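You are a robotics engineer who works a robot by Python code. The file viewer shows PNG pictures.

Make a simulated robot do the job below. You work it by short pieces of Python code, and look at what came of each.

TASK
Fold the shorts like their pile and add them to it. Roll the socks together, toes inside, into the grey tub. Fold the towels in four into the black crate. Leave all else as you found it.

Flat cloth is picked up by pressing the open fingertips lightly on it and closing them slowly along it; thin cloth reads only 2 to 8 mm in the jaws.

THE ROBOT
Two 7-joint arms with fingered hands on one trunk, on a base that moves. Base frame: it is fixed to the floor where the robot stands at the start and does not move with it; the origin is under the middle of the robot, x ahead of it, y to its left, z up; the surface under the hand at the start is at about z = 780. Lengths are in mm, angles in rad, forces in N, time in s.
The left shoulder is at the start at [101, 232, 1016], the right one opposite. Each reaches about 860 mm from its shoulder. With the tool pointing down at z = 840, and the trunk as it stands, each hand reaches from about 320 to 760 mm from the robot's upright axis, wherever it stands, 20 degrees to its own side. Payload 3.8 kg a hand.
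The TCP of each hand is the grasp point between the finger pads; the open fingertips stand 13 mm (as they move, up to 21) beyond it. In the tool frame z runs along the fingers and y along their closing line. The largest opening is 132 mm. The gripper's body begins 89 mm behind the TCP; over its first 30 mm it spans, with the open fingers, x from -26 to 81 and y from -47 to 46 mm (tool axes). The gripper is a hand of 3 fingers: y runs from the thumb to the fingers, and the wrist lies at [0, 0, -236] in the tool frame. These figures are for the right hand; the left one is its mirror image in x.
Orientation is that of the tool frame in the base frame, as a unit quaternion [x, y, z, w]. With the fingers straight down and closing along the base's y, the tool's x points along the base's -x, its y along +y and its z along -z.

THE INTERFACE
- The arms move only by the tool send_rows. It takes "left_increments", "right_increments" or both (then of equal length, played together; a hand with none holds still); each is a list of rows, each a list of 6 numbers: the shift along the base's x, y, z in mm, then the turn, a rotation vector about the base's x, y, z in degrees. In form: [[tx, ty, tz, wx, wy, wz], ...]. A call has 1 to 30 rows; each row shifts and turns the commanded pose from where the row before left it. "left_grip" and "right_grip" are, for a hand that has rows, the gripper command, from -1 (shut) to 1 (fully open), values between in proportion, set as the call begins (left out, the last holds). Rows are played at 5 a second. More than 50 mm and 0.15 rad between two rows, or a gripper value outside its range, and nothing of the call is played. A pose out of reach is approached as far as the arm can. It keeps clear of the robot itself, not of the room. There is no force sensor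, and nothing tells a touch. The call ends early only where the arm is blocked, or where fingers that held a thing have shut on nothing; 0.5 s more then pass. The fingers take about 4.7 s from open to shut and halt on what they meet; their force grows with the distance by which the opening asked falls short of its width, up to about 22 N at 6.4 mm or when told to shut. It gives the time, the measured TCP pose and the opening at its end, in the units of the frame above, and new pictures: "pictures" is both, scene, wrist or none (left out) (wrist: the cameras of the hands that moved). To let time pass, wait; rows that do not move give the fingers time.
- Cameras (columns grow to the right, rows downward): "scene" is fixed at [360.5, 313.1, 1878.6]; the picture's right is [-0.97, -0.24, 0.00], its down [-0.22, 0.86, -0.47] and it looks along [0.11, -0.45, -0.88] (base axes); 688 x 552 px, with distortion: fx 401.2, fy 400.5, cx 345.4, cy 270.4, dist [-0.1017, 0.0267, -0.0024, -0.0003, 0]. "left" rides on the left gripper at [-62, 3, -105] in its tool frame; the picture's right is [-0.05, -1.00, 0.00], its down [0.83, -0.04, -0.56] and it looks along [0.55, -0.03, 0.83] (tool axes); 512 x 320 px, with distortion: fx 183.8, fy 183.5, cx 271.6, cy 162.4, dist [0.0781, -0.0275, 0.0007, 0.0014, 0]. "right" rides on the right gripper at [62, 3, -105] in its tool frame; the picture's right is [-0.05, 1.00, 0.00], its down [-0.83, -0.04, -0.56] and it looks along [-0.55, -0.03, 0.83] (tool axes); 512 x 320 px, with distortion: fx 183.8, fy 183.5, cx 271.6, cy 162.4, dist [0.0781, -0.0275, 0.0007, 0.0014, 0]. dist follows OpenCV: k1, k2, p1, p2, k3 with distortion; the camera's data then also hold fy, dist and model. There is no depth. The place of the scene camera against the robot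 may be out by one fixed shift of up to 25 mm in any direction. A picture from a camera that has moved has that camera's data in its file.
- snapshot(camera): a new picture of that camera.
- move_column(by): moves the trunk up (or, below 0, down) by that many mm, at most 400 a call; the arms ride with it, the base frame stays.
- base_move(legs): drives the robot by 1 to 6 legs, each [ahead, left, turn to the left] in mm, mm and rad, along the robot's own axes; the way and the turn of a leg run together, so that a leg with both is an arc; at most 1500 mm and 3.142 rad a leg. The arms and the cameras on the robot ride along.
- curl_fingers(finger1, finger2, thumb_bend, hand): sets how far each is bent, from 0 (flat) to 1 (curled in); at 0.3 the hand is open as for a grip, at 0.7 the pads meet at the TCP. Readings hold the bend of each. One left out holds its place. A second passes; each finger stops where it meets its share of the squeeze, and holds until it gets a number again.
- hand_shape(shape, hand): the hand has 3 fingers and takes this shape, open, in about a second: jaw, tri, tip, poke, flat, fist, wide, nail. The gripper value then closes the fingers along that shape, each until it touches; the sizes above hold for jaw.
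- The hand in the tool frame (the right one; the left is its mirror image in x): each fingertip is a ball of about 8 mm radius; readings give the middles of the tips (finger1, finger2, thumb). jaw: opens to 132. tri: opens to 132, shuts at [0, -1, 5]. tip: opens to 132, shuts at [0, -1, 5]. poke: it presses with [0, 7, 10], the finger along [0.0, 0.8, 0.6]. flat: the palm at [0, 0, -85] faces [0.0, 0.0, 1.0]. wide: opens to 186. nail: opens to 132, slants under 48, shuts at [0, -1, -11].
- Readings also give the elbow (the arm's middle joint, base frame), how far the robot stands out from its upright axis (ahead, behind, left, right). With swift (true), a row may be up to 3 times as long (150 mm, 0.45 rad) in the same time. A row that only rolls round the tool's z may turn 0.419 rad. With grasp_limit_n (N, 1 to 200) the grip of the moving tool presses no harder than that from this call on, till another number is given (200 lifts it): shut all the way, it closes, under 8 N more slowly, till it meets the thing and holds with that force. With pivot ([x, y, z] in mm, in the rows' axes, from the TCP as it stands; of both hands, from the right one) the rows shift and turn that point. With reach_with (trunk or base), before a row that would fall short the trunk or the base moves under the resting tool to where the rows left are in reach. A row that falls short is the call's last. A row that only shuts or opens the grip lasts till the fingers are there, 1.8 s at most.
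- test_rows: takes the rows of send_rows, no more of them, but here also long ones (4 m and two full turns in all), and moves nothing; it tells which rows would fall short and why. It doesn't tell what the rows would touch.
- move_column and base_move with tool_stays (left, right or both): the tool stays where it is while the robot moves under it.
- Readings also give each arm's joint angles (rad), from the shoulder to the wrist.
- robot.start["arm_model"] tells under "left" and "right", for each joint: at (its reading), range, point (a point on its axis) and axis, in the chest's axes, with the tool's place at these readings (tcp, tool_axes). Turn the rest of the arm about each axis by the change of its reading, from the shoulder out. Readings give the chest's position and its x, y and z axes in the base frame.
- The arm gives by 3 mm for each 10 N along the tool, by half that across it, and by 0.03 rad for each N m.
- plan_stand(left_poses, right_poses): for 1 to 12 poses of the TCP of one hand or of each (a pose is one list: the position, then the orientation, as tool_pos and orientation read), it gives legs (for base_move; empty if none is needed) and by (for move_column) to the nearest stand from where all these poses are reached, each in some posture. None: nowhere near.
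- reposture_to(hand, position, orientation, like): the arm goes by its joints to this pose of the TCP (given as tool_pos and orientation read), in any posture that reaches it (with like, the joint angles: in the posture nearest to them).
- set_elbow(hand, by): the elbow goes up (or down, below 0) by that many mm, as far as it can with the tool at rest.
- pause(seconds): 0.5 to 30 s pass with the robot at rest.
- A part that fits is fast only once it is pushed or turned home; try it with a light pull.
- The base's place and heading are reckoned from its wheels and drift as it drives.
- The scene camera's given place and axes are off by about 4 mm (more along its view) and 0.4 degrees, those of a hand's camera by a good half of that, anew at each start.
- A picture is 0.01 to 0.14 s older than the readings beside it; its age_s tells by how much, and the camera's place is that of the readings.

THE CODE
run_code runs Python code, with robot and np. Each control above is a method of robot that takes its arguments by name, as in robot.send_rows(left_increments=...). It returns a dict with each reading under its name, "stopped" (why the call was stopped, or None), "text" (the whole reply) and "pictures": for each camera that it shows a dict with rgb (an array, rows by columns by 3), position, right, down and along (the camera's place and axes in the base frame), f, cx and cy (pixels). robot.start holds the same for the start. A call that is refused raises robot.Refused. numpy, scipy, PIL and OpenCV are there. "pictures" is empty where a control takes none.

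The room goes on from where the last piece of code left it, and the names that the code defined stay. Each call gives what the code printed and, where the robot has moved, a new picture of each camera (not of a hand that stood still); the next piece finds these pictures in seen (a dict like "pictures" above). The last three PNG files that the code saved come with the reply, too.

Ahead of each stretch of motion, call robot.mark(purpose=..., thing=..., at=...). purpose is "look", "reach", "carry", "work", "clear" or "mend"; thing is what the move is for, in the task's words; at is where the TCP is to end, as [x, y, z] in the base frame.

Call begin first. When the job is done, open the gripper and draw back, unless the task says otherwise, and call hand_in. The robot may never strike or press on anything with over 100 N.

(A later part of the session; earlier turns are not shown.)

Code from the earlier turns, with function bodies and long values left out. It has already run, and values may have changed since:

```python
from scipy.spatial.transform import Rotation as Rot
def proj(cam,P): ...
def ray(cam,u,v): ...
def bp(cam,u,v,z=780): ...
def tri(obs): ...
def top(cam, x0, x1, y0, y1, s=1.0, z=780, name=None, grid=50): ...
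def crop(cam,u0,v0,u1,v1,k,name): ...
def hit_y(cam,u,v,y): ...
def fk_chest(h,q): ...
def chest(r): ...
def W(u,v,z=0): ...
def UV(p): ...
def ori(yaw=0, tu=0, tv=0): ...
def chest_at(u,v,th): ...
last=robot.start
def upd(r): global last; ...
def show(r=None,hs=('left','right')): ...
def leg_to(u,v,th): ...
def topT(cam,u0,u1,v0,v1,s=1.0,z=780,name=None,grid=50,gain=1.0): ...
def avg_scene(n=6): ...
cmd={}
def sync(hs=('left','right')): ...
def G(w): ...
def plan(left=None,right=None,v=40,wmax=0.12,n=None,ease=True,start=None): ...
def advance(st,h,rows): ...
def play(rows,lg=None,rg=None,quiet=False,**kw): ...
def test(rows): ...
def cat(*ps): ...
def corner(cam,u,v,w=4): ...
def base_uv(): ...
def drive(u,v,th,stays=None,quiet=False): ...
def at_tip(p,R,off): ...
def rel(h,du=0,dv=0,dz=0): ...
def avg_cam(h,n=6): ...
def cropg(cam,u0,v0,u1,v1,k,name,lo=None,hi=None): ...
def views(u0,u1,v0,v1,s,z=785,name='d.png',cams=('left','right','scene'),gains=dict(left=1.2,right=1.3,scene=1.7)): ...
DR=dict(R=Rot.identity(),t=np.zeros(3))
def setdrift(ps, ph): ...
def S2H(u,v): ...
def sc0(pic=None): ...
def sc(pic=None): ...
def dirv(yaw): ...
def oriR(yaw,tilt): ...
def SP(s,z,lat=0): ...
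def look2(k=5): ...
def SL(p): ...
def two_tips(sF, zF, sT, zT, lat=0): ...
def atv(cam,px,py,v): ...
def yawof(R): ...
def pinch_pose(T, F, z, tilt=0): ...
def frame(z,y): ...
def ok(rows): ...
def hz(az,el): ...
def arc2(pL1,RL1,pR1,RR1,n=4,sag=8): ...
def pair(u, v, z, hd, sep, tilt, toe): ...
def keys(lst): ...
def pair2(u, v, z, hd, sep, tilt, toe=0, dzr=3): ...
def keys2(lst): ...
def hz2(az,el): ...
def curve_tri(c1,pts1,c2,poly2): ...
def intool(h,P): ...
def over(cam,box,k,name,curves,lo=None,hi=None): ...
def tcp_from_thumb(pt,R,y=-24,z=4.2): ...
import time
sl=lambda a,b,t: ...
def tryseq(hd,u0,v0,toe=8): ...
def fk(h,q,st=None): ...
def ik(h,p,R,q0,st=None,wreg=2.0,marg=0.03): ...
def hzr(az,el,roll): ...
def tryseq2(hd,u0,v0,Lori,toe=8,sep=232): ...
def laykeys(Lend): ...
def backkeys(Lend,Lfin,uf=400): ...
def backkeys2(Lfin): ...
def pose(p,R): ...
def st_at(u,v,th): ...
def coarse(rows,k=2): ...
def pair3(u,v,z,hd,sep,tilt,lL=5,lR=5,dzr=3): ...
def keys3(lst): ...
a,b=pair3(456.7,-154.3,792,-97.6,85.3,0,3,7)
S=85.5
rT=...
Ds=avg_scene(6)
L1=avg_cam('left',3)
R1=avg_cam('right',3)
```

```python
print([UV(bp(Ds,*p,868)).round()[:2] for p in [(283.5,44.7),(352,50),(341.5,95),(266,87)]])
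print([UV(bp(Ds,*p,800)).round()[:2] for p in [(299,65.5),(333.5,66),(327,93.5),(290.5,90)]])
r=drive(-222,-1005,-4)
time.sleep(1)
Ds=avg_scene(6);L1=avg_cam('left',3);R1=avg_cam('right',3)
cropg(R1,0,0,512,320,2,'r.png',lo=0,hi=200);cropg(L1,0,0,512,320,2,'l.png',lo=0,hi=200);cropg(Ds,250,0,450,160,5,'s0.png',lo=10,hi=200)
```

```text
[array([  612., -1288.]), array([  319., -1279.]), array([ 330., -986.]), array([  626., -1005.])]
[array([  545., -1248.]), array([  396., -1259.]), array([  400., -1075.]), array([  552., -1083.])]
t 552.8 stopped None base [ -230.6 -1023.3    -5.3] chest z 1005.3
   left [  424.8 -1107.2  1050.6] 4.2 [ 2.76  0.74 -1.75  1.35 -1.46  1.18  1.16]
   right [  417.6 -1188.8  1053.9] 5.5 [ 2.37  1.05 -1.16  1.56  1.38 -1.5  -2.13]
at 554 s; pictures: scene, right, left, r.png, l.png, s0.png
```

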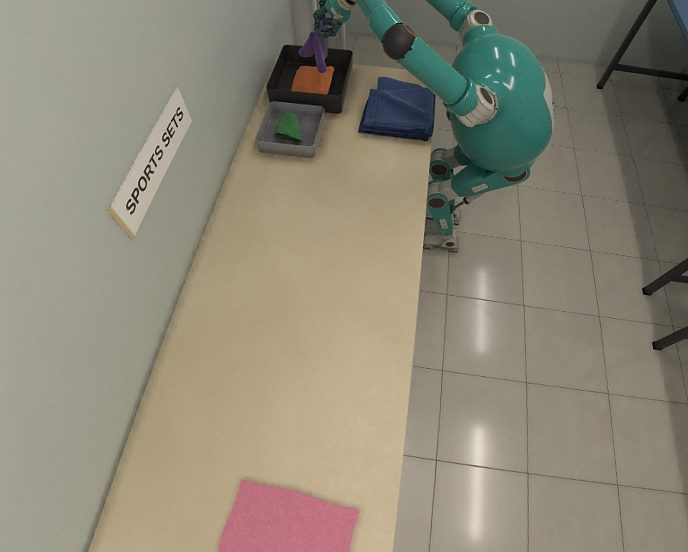

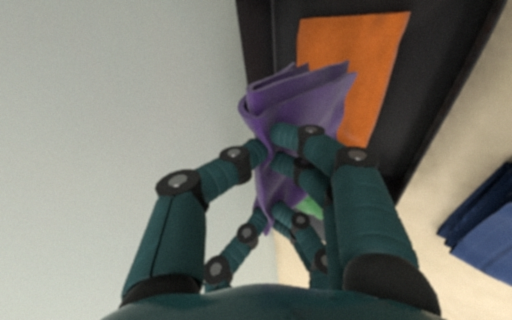

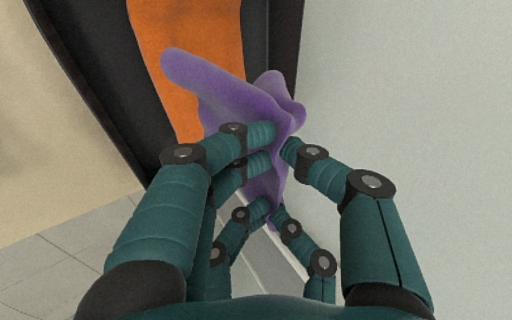

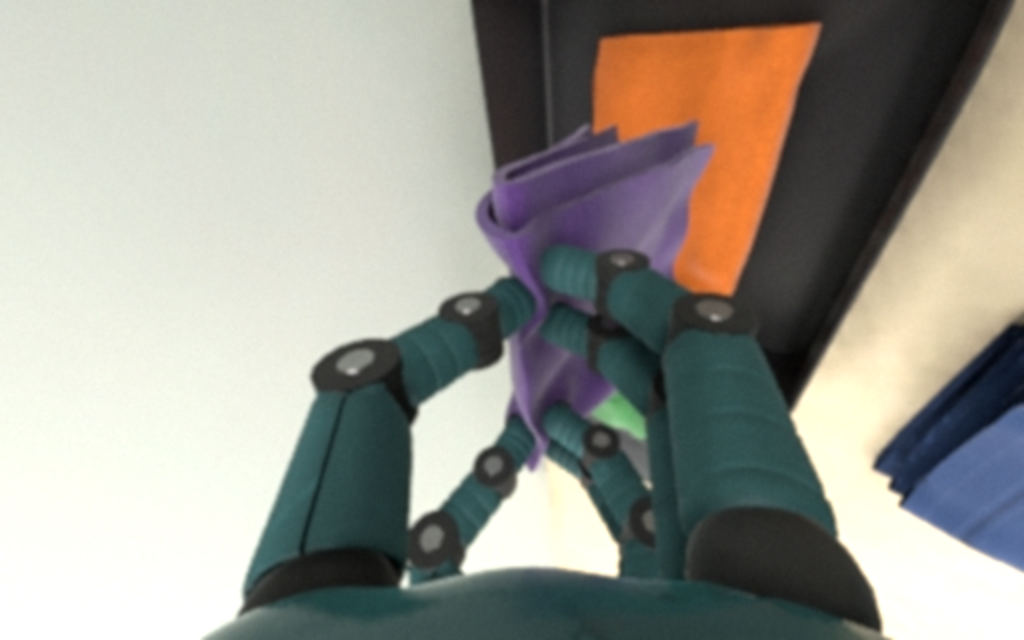

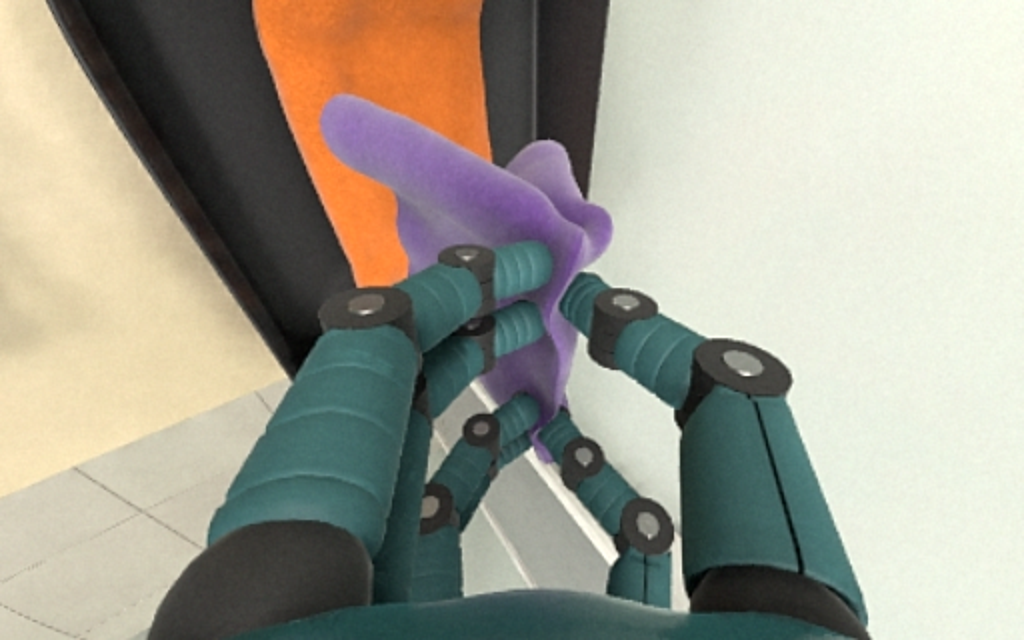

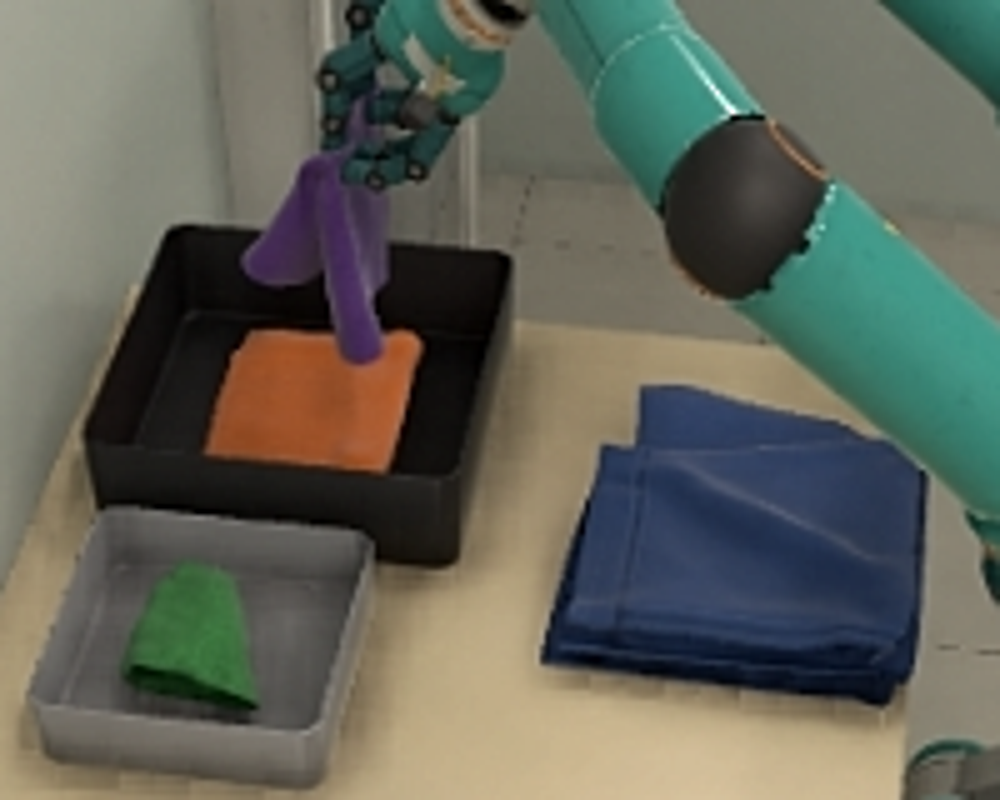

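```python
print('R orange',[UV(bp(R1,*p,803)).round()[:2].tolist() for p in [(300,19),(410,11.5),(367,146),(297,60)]])
print('L orange',[UV(bp(L1,*p,803)).round()[:2].tolist() for p in [(126,0),(178,143),(241,0),(246,80)]])
print('R rim',[UV(bp(R1,*p,868)).round()[:2].tolist() for p in [(505,0),(397,205),(236,0),(248,85)]])
print('L rim',[UV(bp(L1,*p,868)).round()[:2].tolist() for p in [(23,0),(146,190),(305,0),(294,100)]])
print('scene orange',[UV(bp(Ds,*p,803)).round()[:2] for p in [(299,65.5),(333.5,66),(327,93.5),(290.5,90)]])
# hanging ends
print('near tube end',tri([(L1,167,57),(Ds,322,69)]),UV(tri([(L1,167,57),(Ds,322,69)])[0]).round())
print('far tube end',UV(tri([(L1,273,73),(Ds,302,52)])[0]).round(),tri([(L1,273,73),(Ds,302,52)])[1])
for h in ('left','right'):
    Rl=Rot.from_quat(last[h+'_orientation']);pl=np.array(last[h+'_tool_pos'])
    P=pl+Rl.apply(last[h+'_fingertips'][2]);print(h,((proj(Ds,P)+.5-[250,0])*5).round())
```

```text
R orange [[547.0, -1254.0], [399.0, -1244.0], [410.0, -1056.0], [554.0, -1198.0]]
L orange [[413.0, -1042.0], [398.0, -1234.0], [561.0, -1048.0], [553.0, -1159.0]]
R rim [[327.0, -1248.0], [340.0, -1003.0], [616.0, -1286.0], [624.0, -1169.0]]
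L rim [[336.0, -1033.0], [326.0, -1249.0], [629.0, -1050.0], [621.0, -1195.0]]
scene orange [array([  544., -1244.]), array([  396., -1255.]), array([  399., -1072.]), array([  551., -1079.])]
near tube end (array([  760.4 , -1039.95,   909.82]), [1.7, 1.7]) [  414. -1077.   910.]
far tube end [  491. -1093.   967.] [0.7, 0.7]
left [328. 142.]
right [360.  79.]
at 554 s; pictures: none, as the robot has not moved
```

```python
def ondist(cam,px,g,L):
    d=ray(cam,*px);c=cam['position'];b=(c-g)@d;k=-b+np.sqrt(b*b-((c-g)@(c-g)-L*L));return UV(c+k*d).round()
g=np.array(last['right_tool_pos'])
print([ondist(R1,p,g,L) for p,L in [((348,62),146),((356,73),142),((294,63),128),((307,64),128)]])
S=float(np.linalg.norm(cmd['left'][0]-cmd['right'][0]));print(S)
S=83.5
rP=plan(**keys3([(490,-1146,1030,-4.5,S,-43,6,6),(536,-1148,978,-3.7,S,-47,6,6)]),v=28)
rQ=plan(**keys3([(542,-1148,946,-3.7,S,-47,6,6),(512,-1146,936,-3.7,S,-44,6,6),(478,-1144,913,-3.7,S,-39,6,6),(448,-1142,882,-3.7,S,-33,6,6),(430,-1141,852,-3.7,S,-27,6,6),(420,-1140,832,-3.7,S,-22,6,6)]),v=24,start={'left':pair3(536,-1148,978,-3.7,S,-47,6,6)[0],'right':pair3(536,-1148,978,-3.7,S,-47,6,6)[1]})
res=ok(cat(rP,rQ));print(len(rP['left']),len(rQ['left']),res)
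if res=='ok':
    r=play(rP);time.sleep(1)
    Ds=avg_scene(6);L1=avg_cam('left',3);R1=avg_cam('right',3)
    cropg(R1,0,0,512,320,2,'r.png',lo=0,hi=200);cropg(L1,0,0,512,320,2,'l.png',lo=0,hi=200);cropg(Ds,250,0,370,120,8,'s0.png',lo=10,hi=200)
```

```text
[array([  425., -1214.,   910.]), array([  415., -1204.,   913.]), array([  471., -1220.,   942.]), array([  458., -1217.,   936.])]
81.96798155377488
7 11 ok
t=555.8 N=7 left uvz=[  538.6 -1107.1   977.8] err=[-0.1 -0.7 -0.2] [ 0.1  0.1 -0.1] w=4.0 q=[ 2.52  0.62 -1.76  1.07 -1.72  0.98  1.12] tips=[[-11.9, 4.7, 2.3], [11.8, 5.9, 5.1], [-0.4, -12.7, 4.5]]
t=555.8 N=7 right uvz=[  533.4 -1189.9   980.8] err=[ 0.1 -0.2 -0.2] [-0.1  0.3 -0.1] w=5.7 q=[ 2.2   0.9  -1.22  1.29  1.14 -1.18 -2.25] tips=[[11.4, 8.7, 3.5], [-12.4, 5.9, 3.9], [0.1, -8.9, 2.5]]
at 557 s; pictures: scene, right, left, r.png, l.png, s0.png
```

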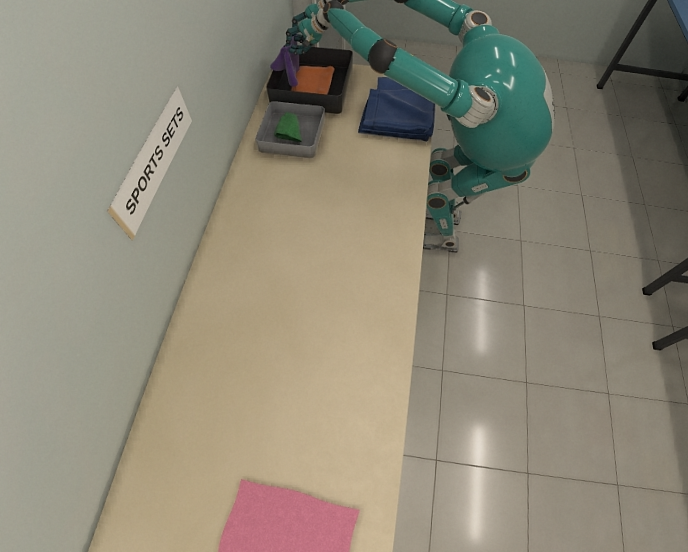

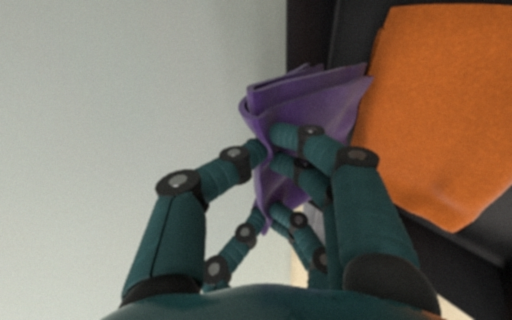

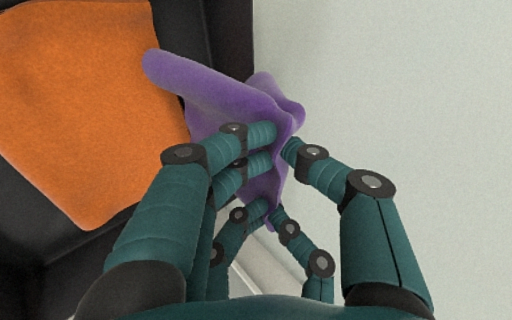

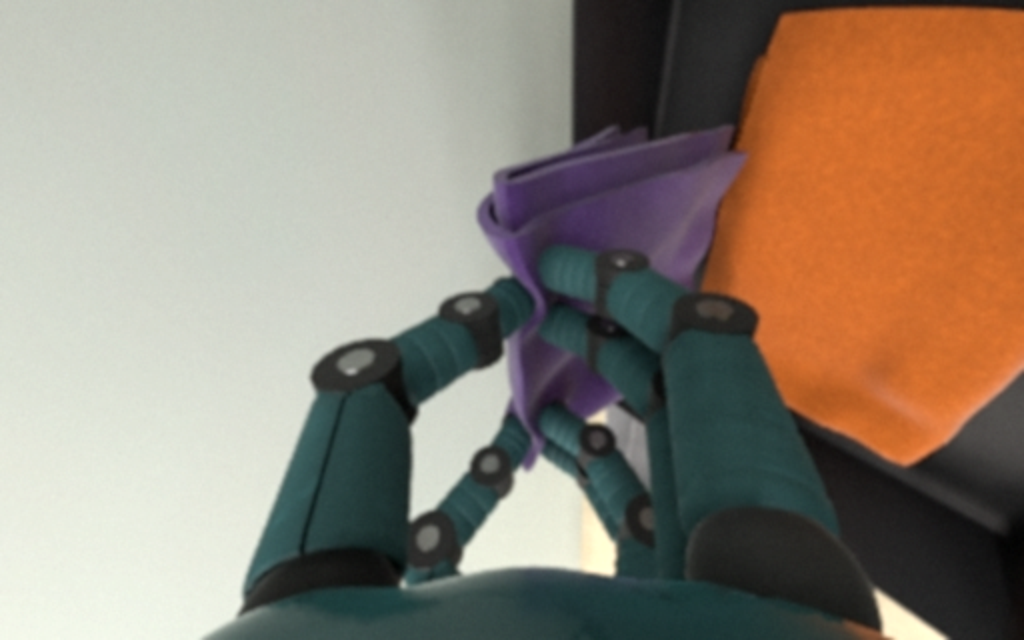

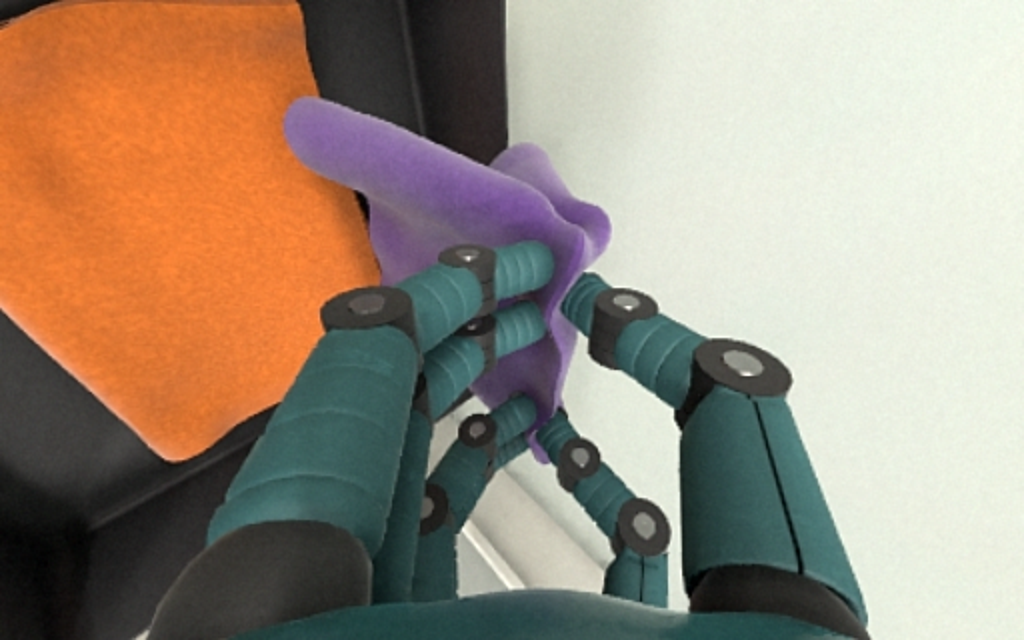

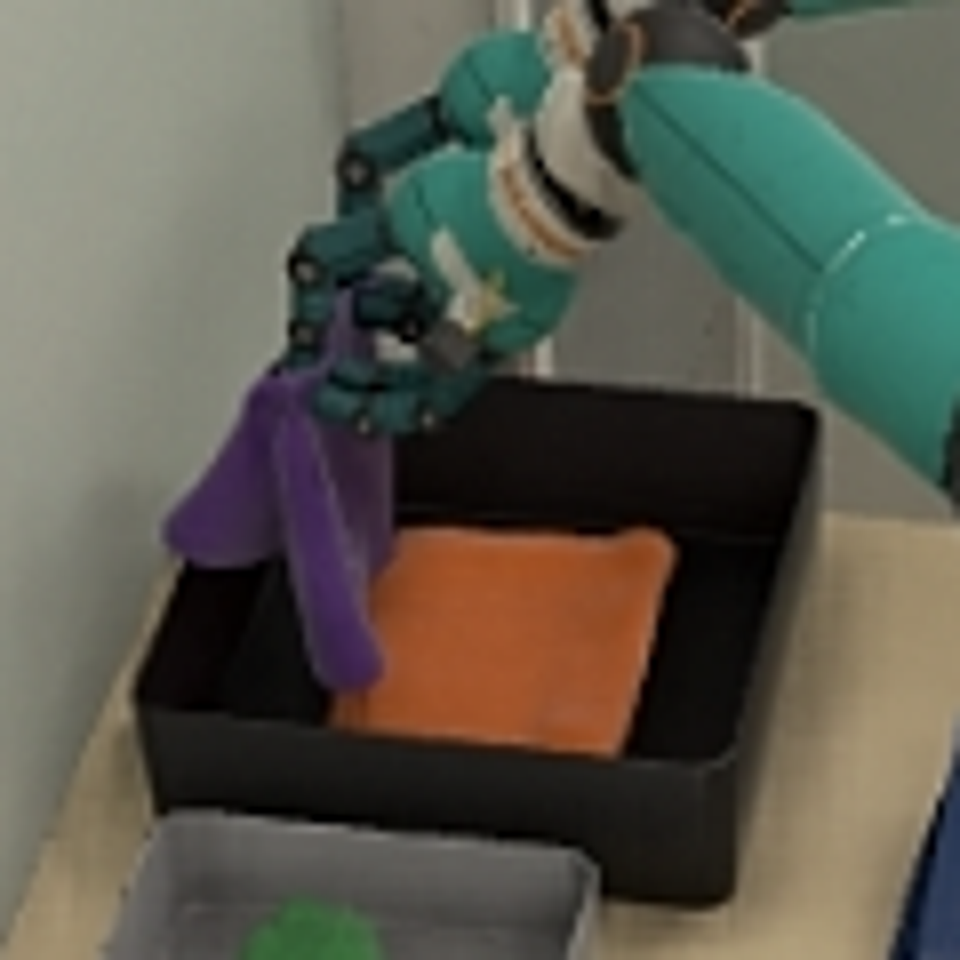

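```python
p,e=tri([(L1,150,57),(Ds,293.5,84)]);print('tube',UV(p).round(),e)
g=np.array(last['right_tool_pos'])
print([ondist(R1,p,g,L) for p,L in [((366,63),146),((373,77),142),((310,63),128)]])
print(ondist(L1,(150,57),np.array(last['left_tool_pos']),143))
for z in (797,803,809):
    print(z,'R',[UV(bp(R1,*p,z)).round()[:2].tolist() for p in [(391,7),(379,30),(353,143),(453,232)]],'L',[UV(bp(L1,*p,z)).round()[:2].tolist() for p in [(150,2),(157,45),(189,140),(88,231)]])
```

```text
tube [  533. -1076.   835.] [0.7, 0.7]
[array([  546., -1214.,   837.]), array([  536., -1203.,   839.]), array([  589., -1219.,   869.])]
[  532. -1075.   839.]
797 R [[550.0, -1254.0], [557.0, -1236.0], [559.0, -1098.0], [417.0, -1019.0]] L [[563.0, -1041.0], [555.0, -1075.0], [551.0, -1193.0], [401.0, -1254.0]]
803 R [[548.0, -1254.0], [555.0, -1237.0], [557.0, -1102.0], [418.0, -1024.0]] L [[561.0, -1041.0], [553.0, -1073.0], [549.0, -1189.0], [403.0, -1248.0]]
809 R [[546.0, -1254.0], [552.0, -1237.0], [554.0, -1106.0], [419.0, -1030.0]] L [[558.0, -1041.0], [551.0, -1072.0], [547.0, -1185.0], [404.0, -1243.0]]
at 557 s; pictures: none, as the robot has not moved
```

```python
rQ=plan(**keys3([(553,-1147,951,-3.7,S,-47,6,6),(520,-1145,939,-3.7,S,-44,6,6),(482,-1143,916,-3.7,S,-39,6,6),(450,-1141,884,-3.7,S,-33,6,6),(430,-1140,853,-3.7,S,-28,6,6),(421,-1139,833,-3.7,S,-24,6,6)]),v=22)
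res=ok(rQ);print(len(rQ['left']),res,np.round(rQ['left'][:,:3]).tolist())
if res=='ok':
    r=play(rQ);time.sleep(.5)
    Ds=avg_scene(6);L1=avg_cam('left',3);R1=avg_cam('right',3)
    cropg(R1,0,0,512,320,2,'r.png',lo=0,hi=200);cropg(L1,0,0,512,320,2,'l.png',lo=0,hi=200);cropg(Ds,250,0,370,120,8,'s0.png',lo=10,hi=200)
```

```text
12 ok [[9.0, 1.0, -10.0], [7.0, 1.0, -15.0], [-10.0, 0.0, -9.0], [-24.0, -1.0, -7.0], [-18.0, -1.0, -10.0], [-17.0, -1.0, -12.0], [-16.0, -0.0, -13.0], [-14.0, -0.0, -15.0], [-12.0, -0.0, -17.0], [-11.0, -0.0, -18.0], [-7.0, 0.0, -14.0], [-3.0, 0.0, -7.0]]
t=559.4 N=12 left uvz=[  423.6 -1098.    833.8] err=[-0.1 -0.7  0.8] [ 0.1 -0.2 -0.1] w=3.3 q=[ 2.41  0.69 -1.76  1.39 -1.56  1.07  1.26] tips=[[-11.3, 6.4, 4.0], [12.1, 6.8, 4.9], [0.5, -11.7, 3.9]]
t=559.4 N=12 right uvz=[  417.8 -1179.6   836. ] err=[-0.6  1.1  0. ] [0.3 0.2 0. ] w=5.5 q=[ 2.04  0.98 -1.25  1.58  1.34 -1.31 -2.1 ] tips=[[12.0, 8.8, 4.0], [-11.9, 7.5, 4.7], [1.0, -8.8, 1.5]]
at 559 s; pictures: scene, right, left, r.png, l.png, s0.png
```

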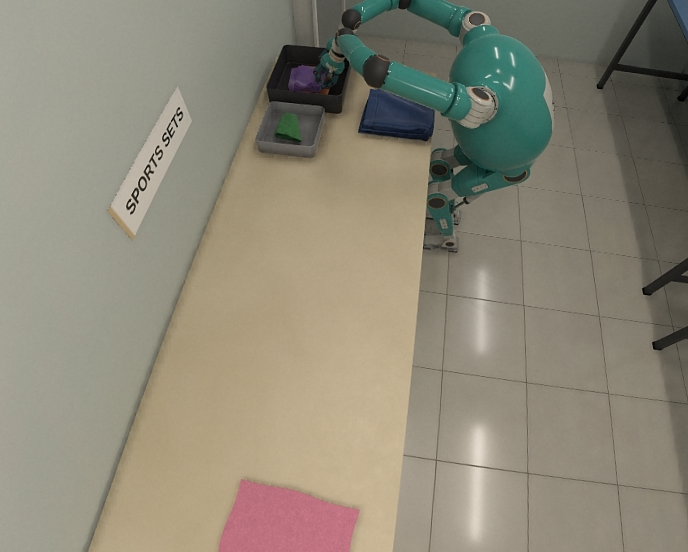

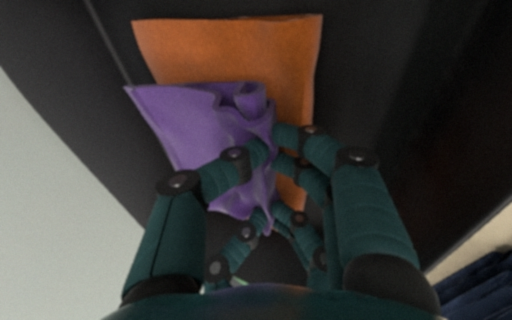

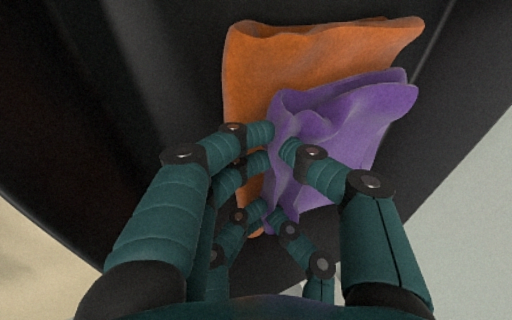

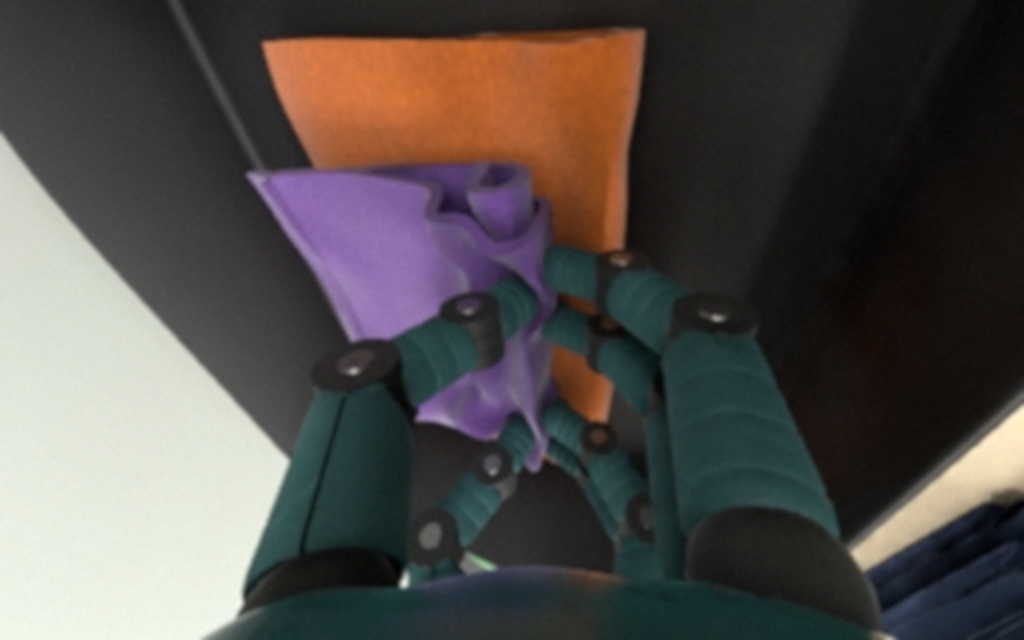

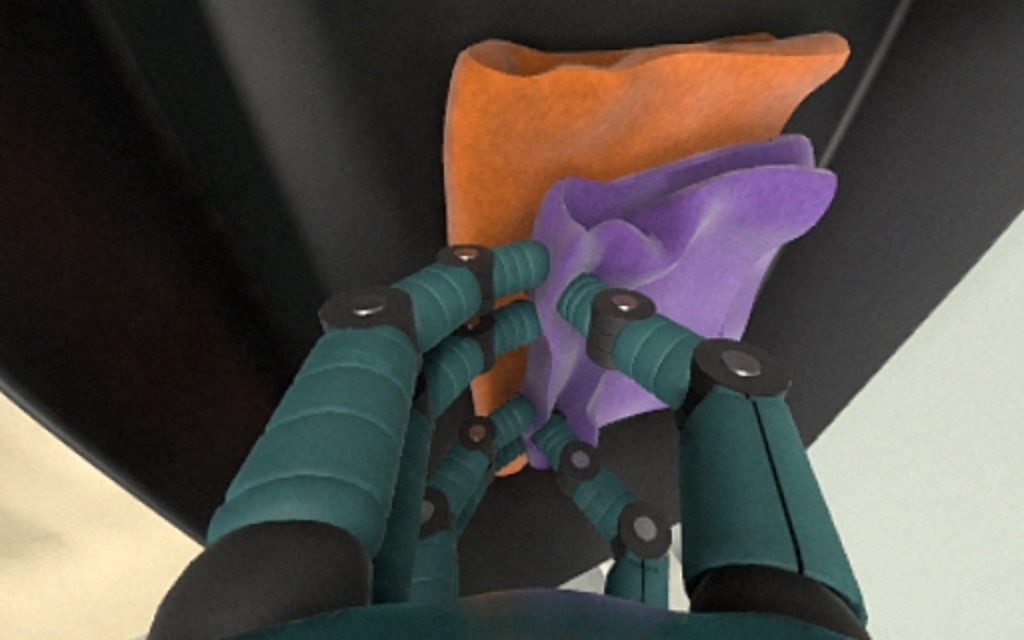

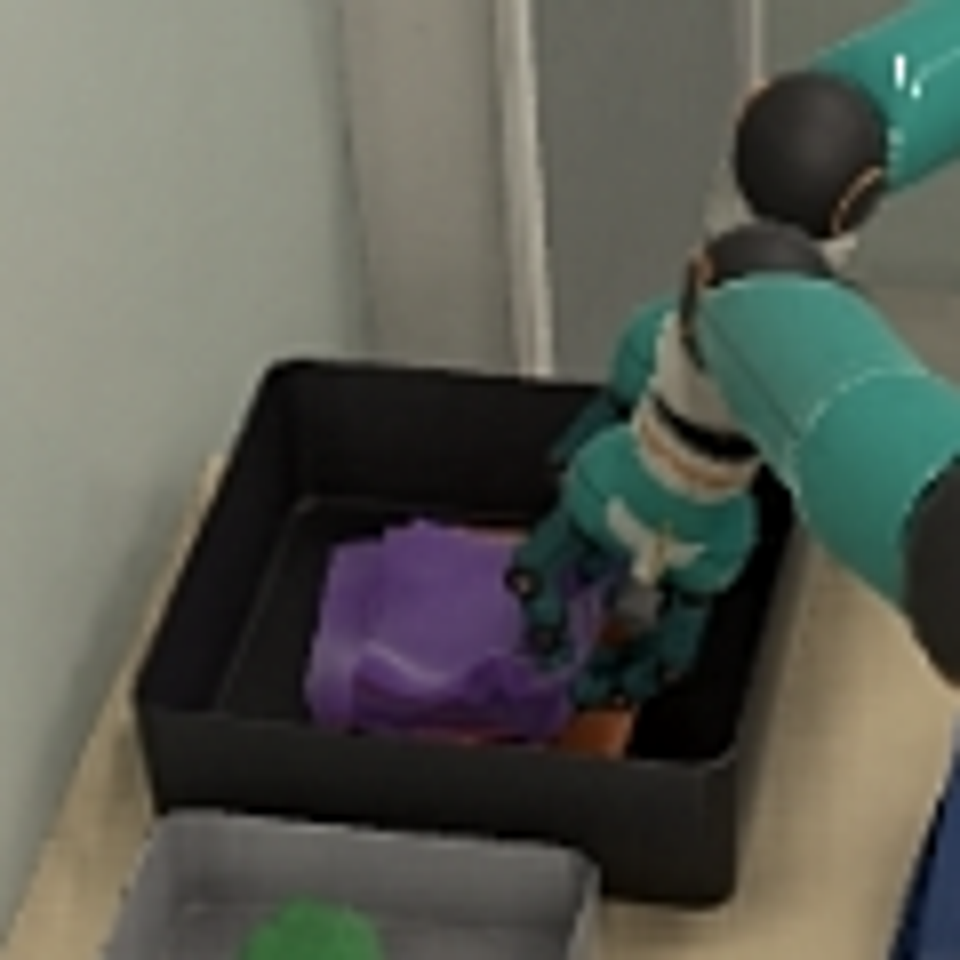

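```python
print('bottom R',UV(tri([(R1,124,87.5),(Ds,291.5,68)])[0]).round(),'top R',UV(tri([(R1,133,88),(Ds,298,66)])[0]).round())
print('bottom L',UV(tri([(L1,404,71),(Ds,289,89)])[0]).round(),tri([(L1,404,71),(Ds,289,89)])[1],'top L',UV(tri([(L1,416,90),(Ds,294.5,83)])[0]).round(),tri([(L1,416,90),(Ds,294.5,83)])[1])
for z in (805,815,825): print(z,UV(bp(R1,124,87.5,z)).round(),UV(bp(R1,133,88,z)).round(),UV(bp(L1,404,71,z)).round(),UV(bp(L1,416,90,z)).round())
cropg(R1,100,60,300,240,5,'r.png',lo=20,hi=170);cropg(L1,250,50,440,240,5,'l.png',lo=20,hi=170);Ds=avg_scene(16);cropg(Ds,280,55,340,100,16,'s0.png',lo=10,hi=130)
```

```text
bottom R [  570. -1210.   814.] top R [  542. -1213.   823.]
bottom L [  554. -1072.   812.] [0.8, 0.8] top L [  529. -1073.   842.] [0.3, 0.3]
805 [  591. -1207.   805.] [  577. -1207.   805.] [  563. -1074.   805.] [  593. -1096.   805.]
815 [  572. -1210.   815.] [  560. -1210.   815.] [  548. -1070.   815.] [  576. -1089.   815.]
825 [  554. -1214.   825.] [  542. -1214.   825.] [  533. -1065.   825.] [  558. -1083.   825.]
at 559 s; pictures: r.png, l.png, s0.png
```

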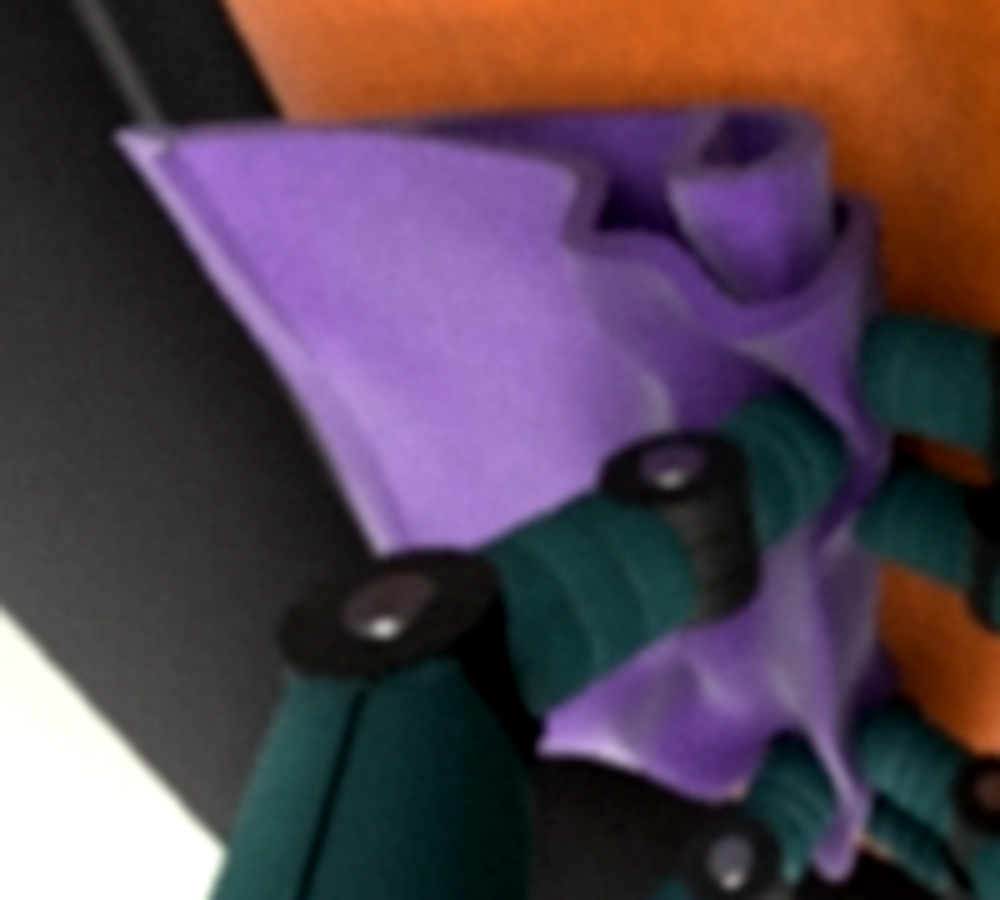

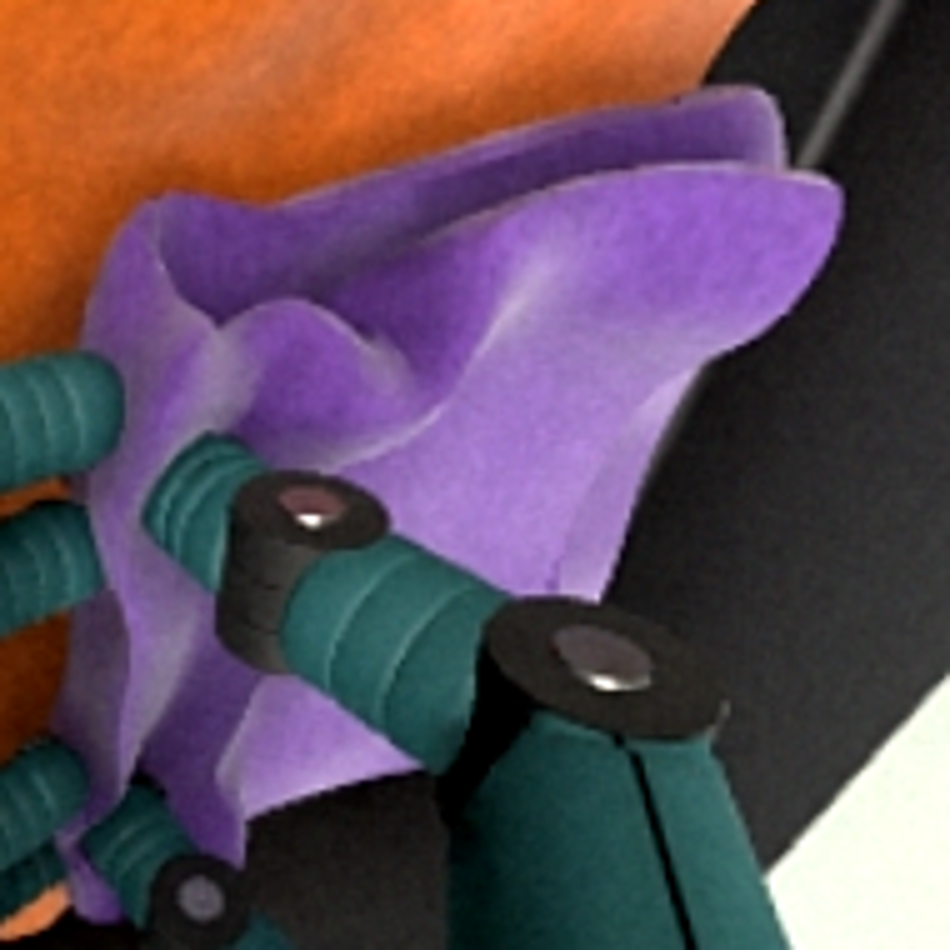

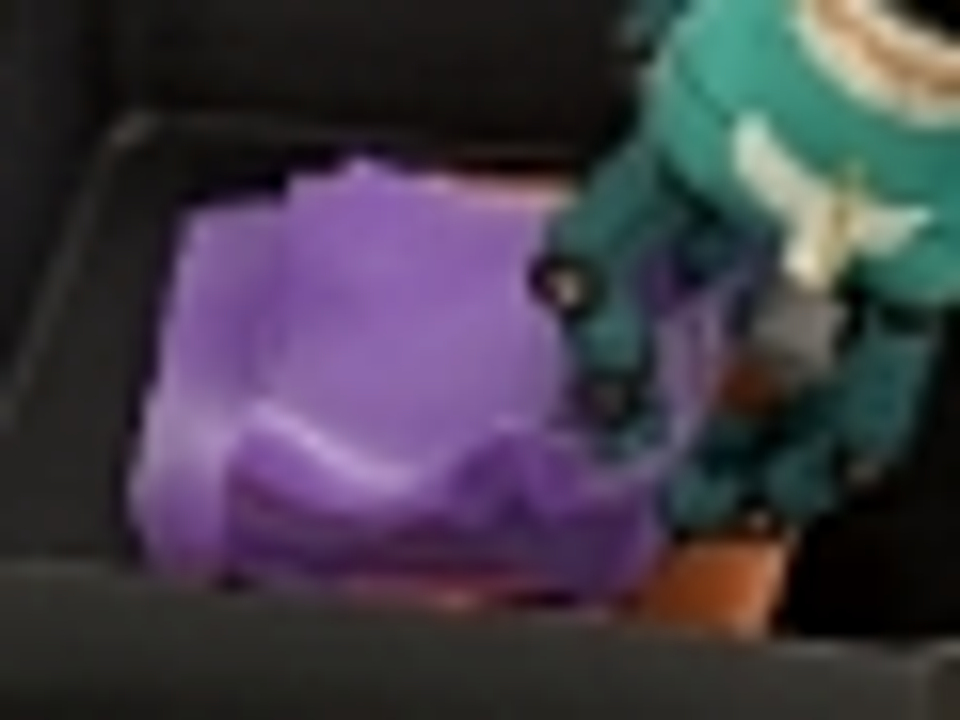

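```python
rU=plan(**keys3([(440,-1140,872,-3.7,S,-31,6,6),(483,-1143,914,-3.7,S,-40,6,6),(540,-1146,937,-3.7,S,-47,6,6)]),v=26)
res=ok(rU);print(len(rU['left']),res)
if res=='ok':
    robot.mark(purpose='mend',thing='towels',at=W(540,-1146,937).tolist())
    r=play(rU);time.sleep(.5)
    Ds=avg_scene(8);L1=avg_cam('left',3);R1=avg_cam('right',3)
    cropg(R1,0,0,512,320,2,'r.png',lo=0,hi=200);cropg(L1,0,0,512,320,2,'l.png',lo=0,hi=200);cropg(Ds,260,30,350,105,10,'s0.png',lo=10,hi=160)
```

```text
8 ok
t=561.7 N=8 left uvz=[  542.7 -1105.1   936.5] err=[-0.  -0.7 -0.5] [ 0.1  0.1 -0.1] w=3.3 q=[ 2.47  0.62 -1.79  1.11 -1.78  0.92  1.19] tips=[[-11.5, 4.8, 3.6], [12.2, 5.1, 4.7], [0.3, -12.9, 3.9]]
t=561.7 N=8 right uvz=[  537.2 -1187.5   940. ] err=[-0.1  0.2  0. ] [0.1 0.  0.1] w=5.5 q=[ 2.14  0.9  -1.25  1.32  1.09 -1.11 -2.2 ] tips=[[11.4, 8.4, 4.0], [-11.7, 5.6, 4.0], [0.5, -8.8, 3.3]]
at 563 s; pictures: scene, right, left, r.png, l.png, s0.png
```

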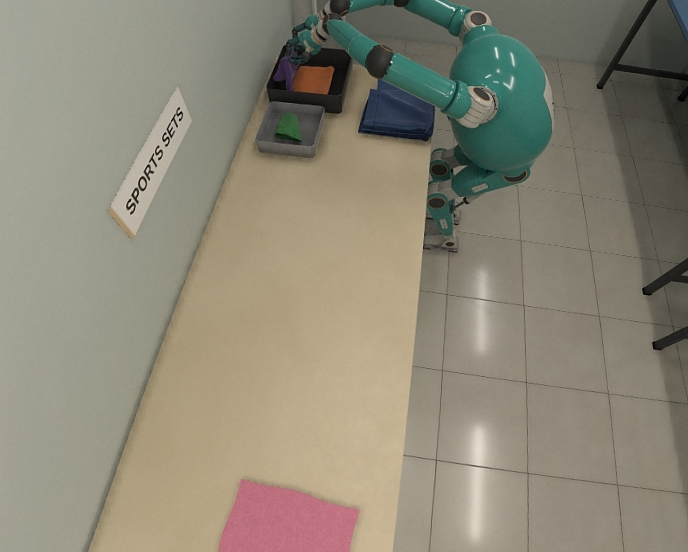

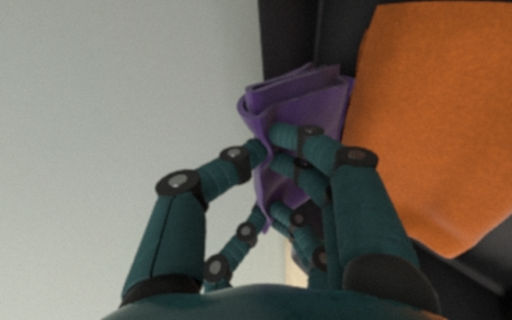

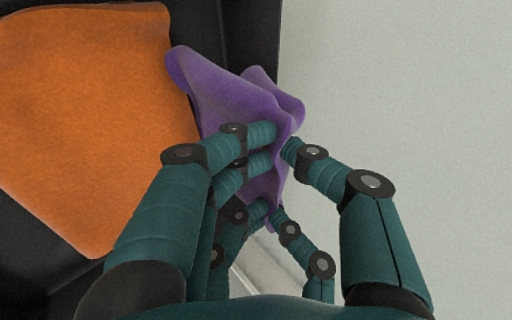

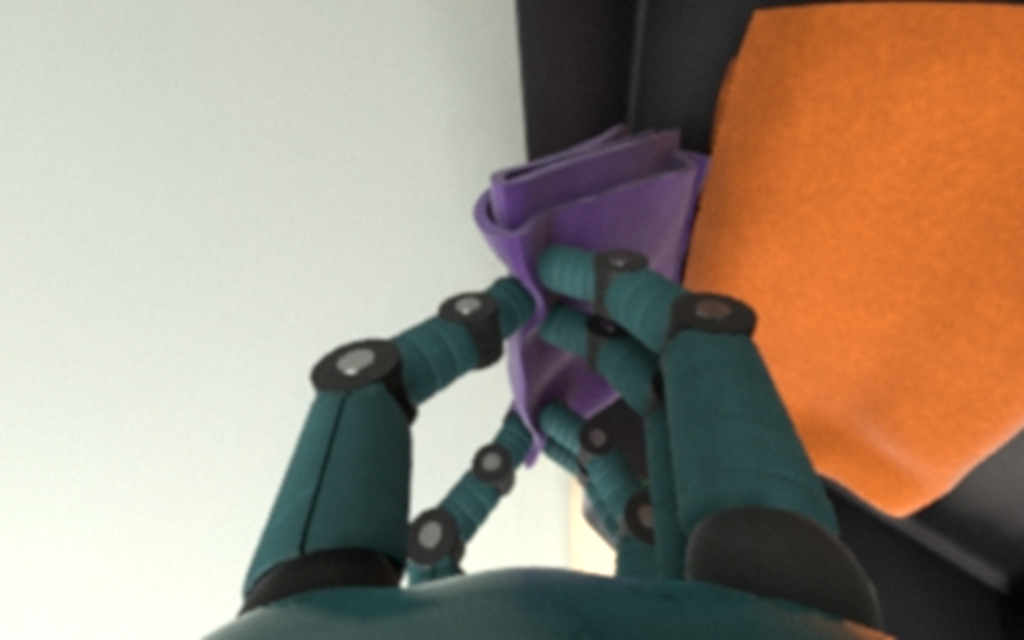

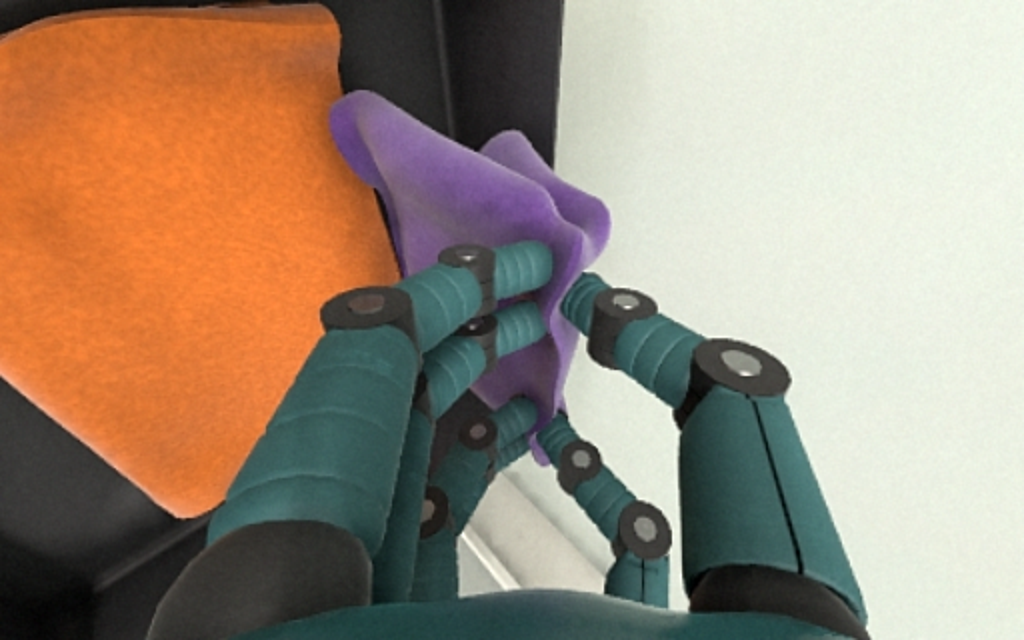

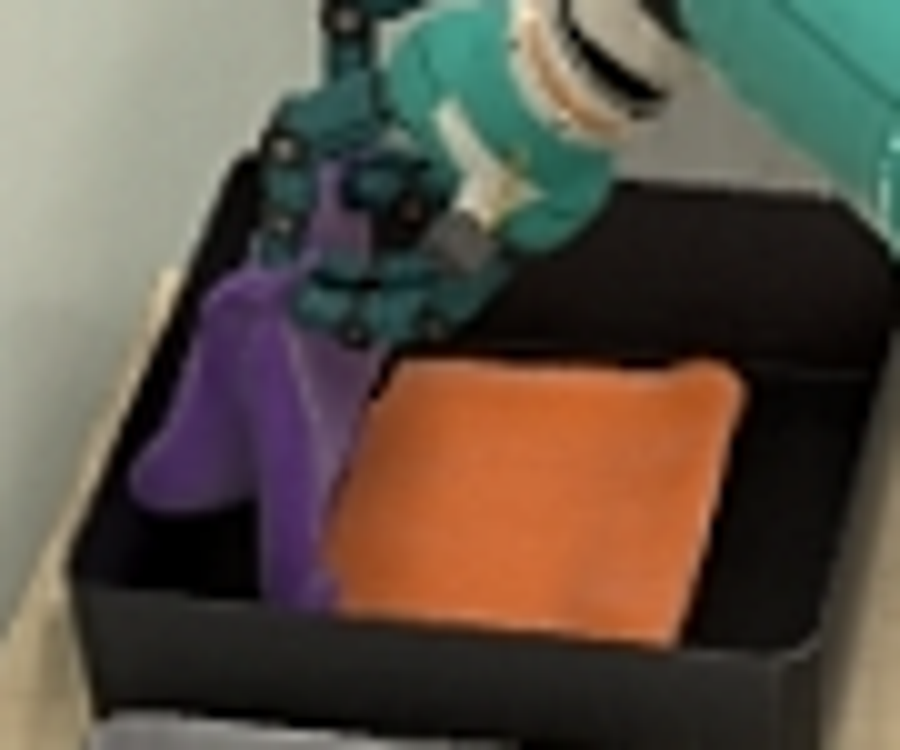

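```python
R1=avg_cam('right',8);L1=avg_cam('left',8)
cropg(R1,280,45,390,165,8,'r.png',lo=10,hi=150);cropg(L1,140,25,270,155,8,'l.png',lo=10,hi=170)
g=np.array(last['right_tool_pos'])
for p in [(355,79),(340,76),(339,65),(312,63)]: print(p,[ondist(R1,p,g,L).tolist() for L in (125,140,150)])
g=np.array(last['left_tool_pos'])
for p in [(167,58),(178,48),(192,70)]: print(p,[ondist(L1,p,g,L).tolist() for L in (125,140,150)])
```

```text
(355, 79) [[549.0, -1202.0, 816.0], [556.0, -1198.0, 802.0], [561.0, -1195.0, 792.0]]
(340, 76) [[564.0, -1204.0, 819.0], [572.0, -1200.0, 805.0], [577.0, -1198.0, 796.0]]
(339, 65) [[565.0, -1214.0, 821.0], [573.0, -1211.0, 807.0], [579.0, -1209.0, 797.0]]
(312, 63) [[590.0, -1217.0, 831.0], [600.0, -1214.0, 818.0], [606.0, -1212.0, 809.0]]
(167, 58) [[542.0, -1071.0, 816.0], [548.0, -1075.0, 800.0], [552.0, -1077.0, 789.0]]
(178, 48) [[553.0, -1065.0, 819.0], [560.0, -1068.0, 803.0], [564.0, -1070.0, 792.0]]
(192, 70) [[561.0, -1084.0, 815.0], [568.0, -1088.0, 800.0], [573.0, -1091.0, 790.0]]
at 563 s; pictures: r.png, l.png
```

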